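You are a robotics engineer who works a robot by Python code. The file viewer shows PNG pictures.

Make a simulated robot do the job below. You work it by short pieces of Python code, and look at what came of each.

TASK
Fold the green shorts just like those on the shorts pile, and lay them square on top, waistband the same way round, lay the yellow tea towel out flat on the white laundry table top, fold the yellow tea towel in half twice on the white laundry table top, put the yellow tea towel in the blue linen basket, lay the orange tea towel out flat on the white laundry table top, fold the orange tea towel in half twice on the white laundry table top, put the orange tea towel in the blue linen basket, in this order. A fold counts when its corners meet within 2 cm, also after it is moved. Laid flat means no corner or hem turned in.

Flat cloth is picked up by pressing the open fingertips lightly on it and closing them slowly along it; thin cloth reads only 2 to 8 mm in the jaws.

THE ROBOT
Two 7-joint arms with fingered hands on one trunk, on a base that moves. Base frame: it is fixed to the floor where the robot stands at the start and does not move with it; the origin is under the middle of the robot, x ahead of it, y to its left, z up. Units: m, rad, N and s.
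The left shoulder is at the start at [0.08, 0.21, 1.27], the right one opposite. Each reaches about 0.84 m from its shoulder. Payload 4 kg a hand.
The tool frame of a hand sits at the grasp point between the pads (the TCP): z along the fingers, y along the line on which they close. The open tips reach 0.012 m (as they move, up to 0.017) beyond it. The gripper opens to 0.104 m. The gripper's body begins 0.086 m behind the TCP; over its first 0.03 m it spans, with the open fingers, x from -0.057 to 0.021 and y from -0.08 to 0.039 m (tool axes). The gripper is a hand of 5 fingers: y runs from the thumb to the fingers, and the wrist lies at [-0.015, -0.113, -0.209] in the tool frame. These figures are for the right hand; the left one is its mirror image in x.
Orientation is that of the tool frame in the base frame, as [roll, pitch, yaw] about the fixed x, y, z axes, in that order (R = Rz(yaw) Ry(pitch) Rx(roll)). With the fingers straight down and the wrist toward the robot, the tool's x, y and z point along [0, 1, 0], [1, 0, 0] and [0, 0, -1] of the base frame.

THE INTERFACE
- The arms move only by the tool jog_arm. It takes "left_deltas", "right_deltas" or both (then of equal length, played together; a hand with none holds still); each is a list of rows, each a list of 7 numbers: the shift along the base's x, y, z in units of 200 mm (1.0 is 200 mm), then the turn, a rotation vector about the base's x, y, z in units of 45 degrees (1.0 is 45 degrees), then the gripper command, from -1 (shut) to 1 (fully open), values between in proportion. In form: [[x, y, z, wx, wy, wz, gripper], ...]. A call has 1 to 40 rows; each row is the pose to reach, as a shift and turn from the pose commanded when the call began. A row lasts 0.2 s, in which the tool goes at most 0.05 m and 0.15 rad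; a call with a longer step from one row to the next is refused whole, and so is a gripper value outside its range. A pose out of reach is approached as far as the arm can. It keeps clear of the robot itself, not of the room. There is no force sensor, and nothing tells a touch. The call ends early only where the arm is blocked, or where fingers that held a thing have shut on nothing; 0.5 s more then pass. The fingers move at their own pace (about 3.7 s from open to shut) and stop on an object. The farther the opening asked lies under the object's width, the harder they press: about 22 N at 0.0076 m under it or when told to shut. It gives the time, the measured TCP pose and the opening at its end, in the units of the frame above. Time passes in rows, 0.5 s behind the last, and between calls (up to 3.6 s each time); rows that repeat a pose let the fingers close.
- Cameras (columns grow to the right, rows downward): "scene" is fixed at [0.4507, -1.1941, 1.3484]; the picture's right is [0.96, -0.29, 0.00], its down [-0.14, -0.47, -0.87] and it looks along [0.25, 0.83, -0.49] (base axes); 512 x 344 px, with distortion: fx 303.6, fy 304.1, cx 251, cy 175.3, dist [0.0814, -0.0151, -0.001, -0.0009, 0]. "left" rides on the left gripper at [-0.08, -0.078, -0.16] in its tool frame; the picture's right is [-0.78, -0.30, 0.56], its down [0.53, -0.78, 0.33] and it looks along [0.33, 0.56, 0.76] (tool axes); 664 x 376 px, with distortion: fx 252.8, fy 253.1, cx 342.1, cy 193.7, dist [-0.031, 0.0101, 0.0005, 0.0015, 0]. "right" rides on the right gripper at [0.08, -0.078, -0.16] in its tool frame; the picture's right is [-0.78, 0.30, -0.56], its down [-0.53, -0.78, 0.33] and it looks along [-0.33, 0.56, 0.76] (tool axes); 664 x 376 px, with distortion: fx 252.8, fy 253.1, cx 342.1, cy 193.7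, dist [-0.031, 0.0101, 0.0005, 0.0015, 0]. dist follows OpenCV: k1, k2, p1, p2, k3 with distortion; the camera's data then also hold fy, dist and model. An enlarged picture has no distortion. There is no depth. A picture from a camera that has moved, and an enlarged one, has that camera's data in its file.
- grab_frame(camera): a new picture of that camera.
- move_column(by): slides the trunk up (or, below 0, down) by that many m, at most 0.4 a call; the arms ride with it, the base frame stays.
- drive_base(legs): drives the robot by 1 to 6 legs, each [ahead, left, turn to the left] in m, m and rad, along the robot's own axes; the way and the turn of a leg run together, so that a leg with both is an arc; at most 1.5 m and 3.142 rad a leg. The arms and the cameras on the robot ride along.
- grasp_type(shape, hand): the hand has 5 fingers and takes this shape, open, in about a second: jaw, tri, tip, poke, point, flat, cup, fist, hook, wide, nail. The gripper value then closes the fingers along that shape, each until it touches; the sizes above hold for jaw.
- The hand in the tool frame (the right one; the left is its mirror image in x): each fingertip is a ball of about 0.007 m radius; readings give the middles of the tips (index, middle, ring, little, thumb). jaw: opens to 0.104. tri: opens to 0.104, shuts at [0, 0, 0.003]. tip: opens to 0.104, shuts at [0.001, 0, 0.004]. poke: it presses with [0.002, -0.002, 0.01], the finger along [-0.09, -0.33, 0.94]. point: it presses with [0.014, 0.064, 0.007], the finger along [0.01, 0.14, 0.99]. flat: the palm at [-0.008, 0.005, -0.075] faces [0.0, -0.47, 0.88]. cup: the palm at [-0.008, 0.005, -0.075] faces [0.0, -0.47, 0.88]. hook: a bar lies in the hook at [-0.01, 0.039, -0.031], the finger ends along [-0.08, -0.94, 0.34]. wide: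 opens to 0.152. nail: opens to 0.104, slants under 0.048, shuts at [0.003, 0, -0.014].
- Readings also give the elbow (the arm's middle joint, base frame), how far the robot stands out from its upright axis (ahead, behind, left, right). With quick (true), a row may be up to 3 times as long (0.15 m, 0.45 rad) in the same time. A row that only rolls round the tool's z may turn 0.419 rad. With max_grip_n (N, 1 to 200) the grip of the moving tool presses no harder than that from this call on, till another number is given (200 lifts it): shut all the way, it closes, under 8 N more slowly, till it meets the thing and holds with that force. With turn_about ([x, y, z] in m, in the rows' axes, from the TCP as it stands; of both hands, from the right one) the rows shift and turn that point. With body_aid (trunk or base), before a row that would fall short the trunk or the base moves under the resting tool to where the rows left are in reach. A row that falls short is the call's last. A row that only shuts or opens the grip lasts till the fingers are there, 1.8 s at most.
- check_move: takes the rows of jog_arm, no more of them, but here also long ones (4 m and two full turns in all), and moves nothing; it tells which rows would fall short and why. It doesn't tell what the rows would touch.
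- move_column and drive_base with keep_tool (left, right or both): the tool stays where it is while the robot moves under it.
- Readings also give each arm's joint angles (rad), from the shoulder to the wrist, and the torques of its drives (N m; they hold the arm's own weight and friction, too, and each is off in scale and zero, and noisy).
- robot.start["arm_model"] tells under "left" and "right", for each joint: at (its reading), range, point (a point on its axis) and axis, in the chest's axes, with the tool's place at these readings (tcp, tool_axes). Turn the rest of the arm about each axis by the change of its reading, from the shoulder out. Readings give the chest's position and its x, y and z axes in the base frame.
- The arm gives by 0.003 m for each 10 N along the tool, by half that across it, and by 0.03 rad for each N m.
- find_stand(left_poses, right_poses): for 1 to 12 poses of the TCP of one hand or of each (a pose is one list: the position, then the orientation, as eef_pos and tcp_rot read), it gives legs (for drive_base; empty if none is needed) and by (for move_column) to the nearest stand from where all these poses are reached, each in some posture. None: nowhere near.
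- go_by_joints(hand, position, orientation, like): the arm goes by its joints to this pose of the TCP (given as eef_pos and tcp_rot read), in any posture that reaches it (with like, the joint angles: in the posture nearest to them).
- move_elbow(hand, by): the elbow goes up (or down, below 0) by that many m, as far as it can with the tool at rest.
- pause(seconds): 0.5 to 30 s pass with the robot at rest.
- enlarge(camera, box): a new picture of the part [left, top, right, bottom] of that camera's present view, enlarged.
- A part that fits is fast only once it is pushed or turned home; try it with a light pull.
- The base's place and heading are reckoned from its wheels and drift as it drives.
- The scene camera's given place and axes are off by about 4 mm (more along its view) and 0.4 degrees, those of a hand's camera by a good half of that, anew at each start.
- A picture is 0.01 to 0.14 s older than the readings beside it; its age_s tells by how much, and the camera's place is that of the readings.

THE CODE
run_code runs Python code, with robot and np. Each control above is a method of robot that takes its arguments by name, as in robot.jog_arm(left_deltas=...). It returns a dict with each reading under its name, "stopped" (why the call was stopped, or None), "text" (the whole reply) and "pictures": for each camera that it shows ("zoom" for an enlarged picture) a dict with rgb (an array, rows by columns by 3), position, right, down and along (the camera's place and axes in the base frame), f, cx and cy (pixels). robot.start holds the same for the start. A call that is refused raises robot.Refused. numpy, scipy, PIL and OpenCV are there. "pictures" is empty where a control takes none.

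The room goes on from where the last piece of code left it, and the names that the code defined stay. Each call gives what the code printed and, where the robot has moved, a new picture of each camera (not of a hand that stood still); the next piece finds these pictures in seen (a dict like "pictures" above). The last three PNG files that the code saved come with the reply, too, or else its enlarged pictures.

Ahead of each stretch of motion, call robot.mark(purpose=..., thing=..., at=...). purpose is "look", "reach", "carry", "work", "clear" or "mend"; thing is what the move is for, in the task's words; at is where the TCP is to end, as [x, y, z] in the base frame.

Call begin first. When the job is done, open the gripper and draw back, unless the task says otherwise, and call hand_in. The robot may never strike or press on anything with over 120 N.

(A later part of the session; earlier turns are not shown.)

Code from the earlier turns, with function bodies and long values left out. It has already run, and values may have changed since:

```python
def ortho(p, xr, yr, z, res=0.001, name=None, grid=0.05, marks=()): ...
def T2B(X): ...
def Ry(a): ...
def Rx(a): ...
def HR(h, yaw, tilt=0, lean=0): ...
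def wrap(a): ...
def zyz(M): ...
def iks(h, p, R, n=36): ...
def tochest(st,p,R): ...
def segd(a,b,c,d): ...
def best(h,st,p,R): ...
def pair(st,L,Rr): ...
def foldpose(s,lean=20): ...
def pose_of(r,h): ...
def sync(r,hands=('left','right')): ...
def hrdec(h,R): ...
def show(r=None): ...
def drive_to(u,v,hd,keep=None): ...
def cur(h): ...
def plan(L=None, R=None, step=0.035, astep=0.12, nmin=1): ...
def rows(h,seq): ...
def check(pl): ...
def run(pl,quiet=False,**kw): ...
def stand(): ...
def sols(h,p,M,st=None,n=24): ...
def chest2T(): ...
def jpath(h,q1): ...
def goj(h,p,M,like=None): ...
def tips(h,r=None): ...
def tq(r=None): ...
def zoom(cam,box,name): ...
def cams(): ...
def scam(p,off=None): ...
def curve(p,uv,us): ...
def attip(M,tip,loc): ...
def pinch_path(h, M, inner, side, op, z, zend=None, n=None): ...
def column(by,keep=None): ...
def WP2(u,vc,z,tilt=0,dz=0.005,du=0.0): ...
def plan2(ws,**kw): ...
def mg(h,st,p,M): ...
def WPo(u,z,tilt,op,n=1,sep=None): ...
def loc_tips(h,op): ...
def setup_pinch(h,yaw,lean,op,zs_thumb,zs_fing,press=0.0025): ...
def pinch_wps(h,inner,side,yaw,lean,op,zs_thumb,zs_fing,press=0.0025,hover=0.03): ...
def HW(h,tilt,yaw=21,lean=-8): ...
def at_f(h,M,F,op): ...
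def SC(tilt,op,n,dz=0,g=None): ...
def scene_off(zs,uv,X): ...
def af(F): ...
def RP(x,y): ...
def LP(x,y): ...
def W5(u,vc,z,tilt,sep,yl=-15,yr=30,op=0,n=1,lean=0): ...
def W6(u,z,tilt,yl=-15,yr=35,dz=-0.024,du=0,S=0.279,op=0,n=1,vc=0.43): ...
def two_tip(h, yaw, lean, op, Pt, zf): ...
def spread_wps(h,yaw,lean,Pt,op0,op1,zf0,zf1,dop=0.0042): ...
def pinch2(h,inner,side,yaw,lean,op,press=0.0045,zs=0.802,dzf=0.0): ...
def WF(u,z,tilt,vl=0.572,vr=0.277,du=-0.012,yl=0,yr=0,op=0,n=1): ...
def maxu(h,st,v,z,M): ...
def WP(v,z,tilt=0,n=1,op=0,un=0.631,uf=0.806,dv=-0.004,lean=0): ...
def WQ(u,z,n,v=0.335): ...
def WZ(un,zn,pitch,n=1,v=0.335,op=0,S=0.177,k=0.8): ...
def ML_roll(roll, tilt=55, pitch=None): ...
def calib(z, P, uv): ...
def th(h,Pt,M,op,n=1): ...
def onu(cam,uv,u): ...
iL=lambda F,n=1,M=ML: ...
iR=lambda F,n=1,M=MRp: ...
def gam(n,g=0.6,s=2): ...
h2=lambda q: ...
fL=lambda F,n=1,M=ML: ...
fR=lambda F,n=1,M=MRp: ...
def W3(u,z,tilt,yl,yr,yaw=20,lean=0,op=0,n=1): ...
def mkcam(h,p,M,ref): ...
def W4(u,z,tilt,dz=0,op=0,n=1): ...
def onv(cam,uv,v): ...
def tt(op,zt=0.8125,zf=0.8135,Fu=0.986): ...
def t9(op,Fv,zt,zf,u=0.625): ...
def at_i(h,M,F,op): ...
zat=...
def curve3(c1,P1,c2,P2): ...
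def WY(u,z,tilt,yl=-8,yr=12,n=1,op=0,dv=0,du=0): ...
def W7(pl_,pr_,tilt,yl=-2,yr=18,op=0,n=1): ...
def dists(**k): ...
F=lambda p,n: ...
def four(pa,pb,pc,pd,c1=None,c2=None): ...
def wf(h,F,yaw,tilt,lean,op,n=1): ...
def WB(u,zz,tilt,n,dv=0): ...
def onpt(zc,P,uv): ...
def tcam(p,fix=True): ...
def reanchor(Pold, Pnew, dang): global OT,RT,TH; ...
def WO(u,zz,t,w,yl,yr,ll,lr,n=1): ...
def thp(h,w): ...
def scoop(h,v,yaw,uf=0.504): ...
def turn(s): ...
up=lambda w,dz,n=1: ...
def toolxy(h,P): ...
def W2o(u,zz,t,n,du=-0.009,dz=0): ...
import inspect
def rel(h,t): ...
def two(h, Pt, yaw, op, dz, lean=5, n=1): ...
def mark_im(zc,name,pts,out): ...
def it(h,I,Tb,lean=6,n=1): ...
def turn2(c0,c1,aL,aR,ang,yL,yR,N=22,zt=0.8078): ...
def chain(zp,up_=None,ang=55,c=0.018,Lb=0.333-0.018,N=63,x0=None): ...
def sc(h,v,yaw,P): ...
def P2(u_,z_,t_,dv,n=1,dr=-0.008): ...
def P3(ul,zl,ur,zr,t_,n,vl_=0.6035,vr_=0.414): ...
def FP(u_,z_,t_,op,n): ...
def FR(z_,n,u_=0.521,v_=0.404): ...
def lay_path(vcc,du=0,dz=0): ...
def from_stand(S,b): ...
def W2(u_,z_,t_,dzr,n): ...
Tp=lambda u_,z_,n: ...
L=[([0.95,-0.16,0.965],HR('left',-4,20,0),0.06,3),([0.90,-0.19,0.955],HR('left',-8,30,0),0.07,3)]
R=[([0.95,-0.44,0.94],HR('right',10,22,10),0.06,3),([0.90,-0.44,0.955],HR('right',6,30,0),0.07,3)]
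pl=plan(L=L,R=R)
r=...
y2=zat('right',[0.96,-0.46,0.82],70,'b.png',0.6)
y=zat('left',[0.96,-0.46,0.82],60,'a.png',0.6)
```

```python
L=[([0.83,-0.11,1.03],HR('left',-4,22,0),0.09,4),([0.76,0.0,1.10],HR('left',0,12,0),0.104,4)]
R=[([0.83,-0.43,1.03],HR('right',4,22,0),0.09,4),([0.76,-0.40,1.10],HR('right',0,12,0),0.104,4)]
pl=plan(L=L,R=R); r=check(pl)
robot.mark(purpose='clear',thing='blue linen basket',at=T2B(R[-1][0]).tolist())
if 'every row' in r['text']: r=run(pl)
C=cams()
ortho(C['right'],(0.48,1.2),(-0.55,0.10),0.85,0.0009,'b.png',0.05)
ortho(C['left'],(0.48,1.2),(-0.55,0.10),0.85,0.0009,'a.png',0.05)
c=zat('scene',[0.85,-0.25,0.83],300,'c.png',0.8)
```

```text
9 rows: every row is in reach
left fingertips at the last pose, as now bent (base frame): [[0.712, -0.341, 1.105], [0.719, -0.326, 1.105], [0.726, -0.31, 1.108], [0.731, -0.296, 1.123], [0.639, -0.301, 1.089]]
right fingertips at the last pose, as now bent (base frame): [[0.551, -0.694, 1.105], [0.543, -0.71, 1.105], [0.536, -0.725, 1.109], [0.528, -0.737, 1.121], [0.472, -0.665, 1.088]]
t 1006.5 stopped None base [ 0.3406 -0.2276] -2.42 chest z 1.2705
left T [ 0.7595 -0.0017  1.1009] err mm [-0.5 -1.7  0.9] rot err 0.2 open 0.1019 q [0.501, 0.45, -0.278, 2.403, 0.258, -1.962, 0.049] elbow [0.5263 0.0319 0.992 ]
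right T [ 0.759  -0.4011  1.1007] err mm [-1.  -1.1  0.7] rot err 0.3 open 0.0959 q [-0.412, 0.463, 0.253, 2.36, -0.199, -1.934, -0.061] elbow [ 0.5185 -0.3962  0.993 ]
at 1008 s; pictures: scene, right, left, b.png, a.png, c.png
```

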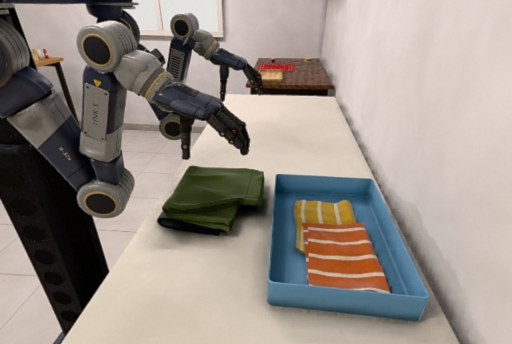

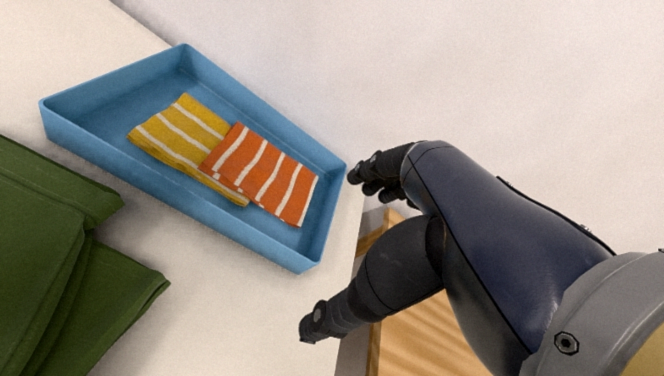

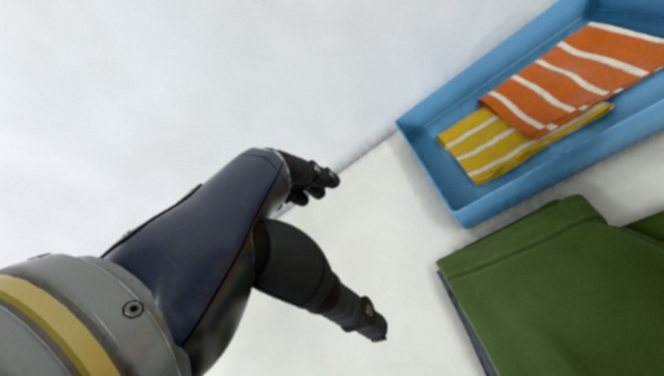

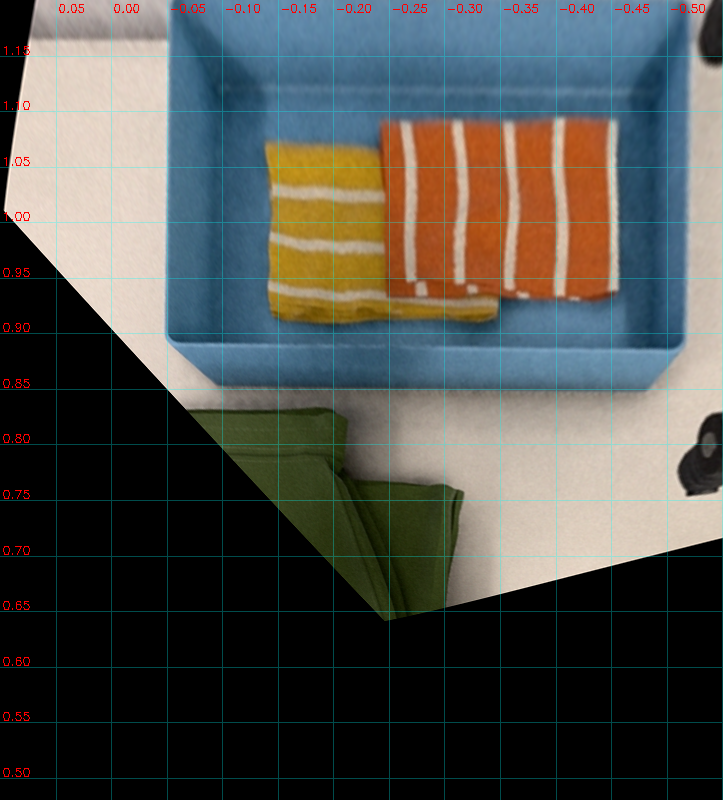

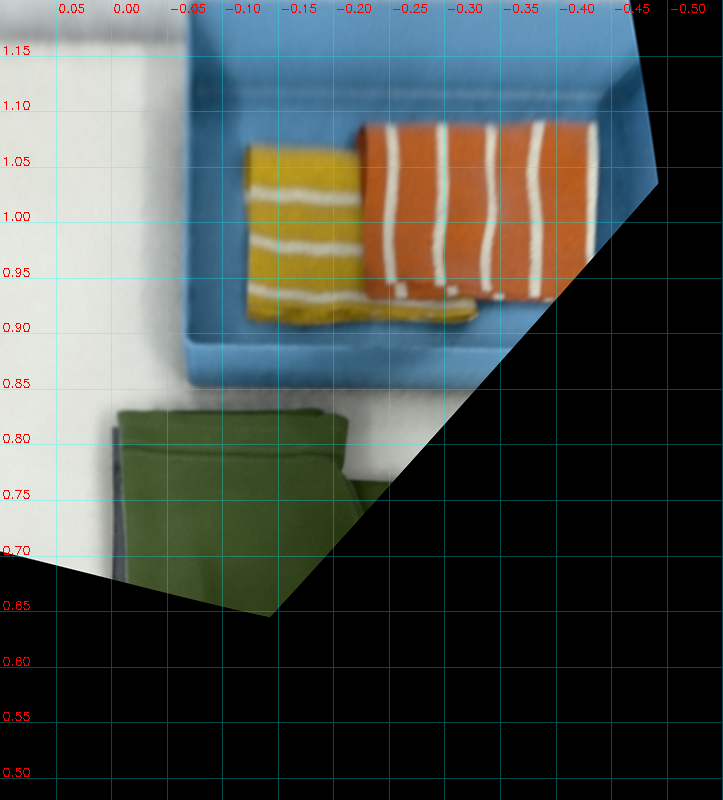

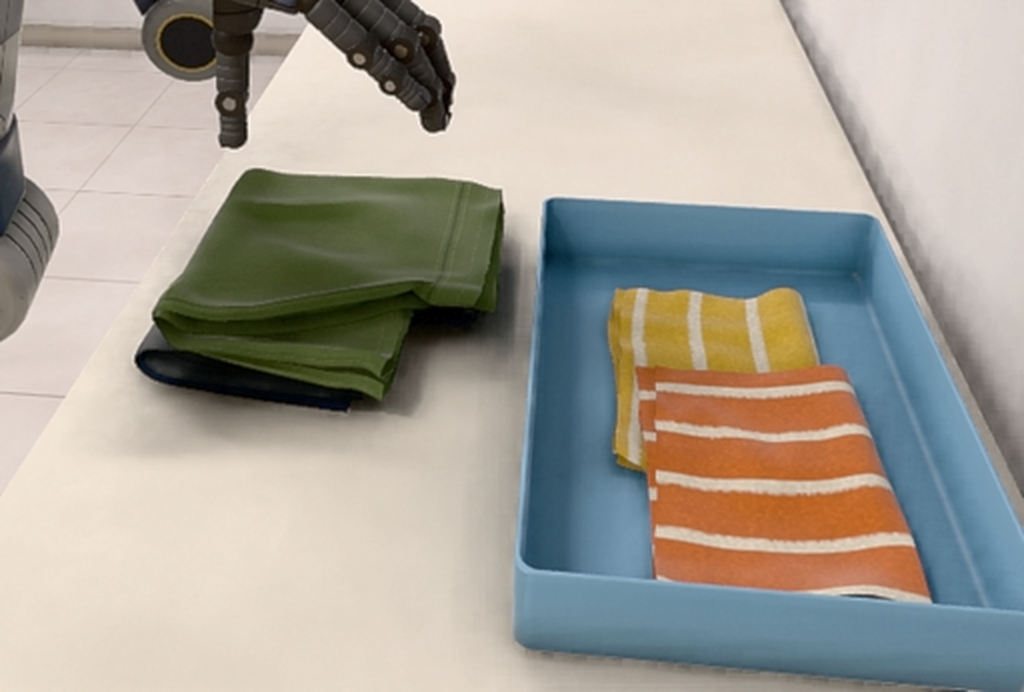

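Request:
hand_in()

```text
Handed in.
```

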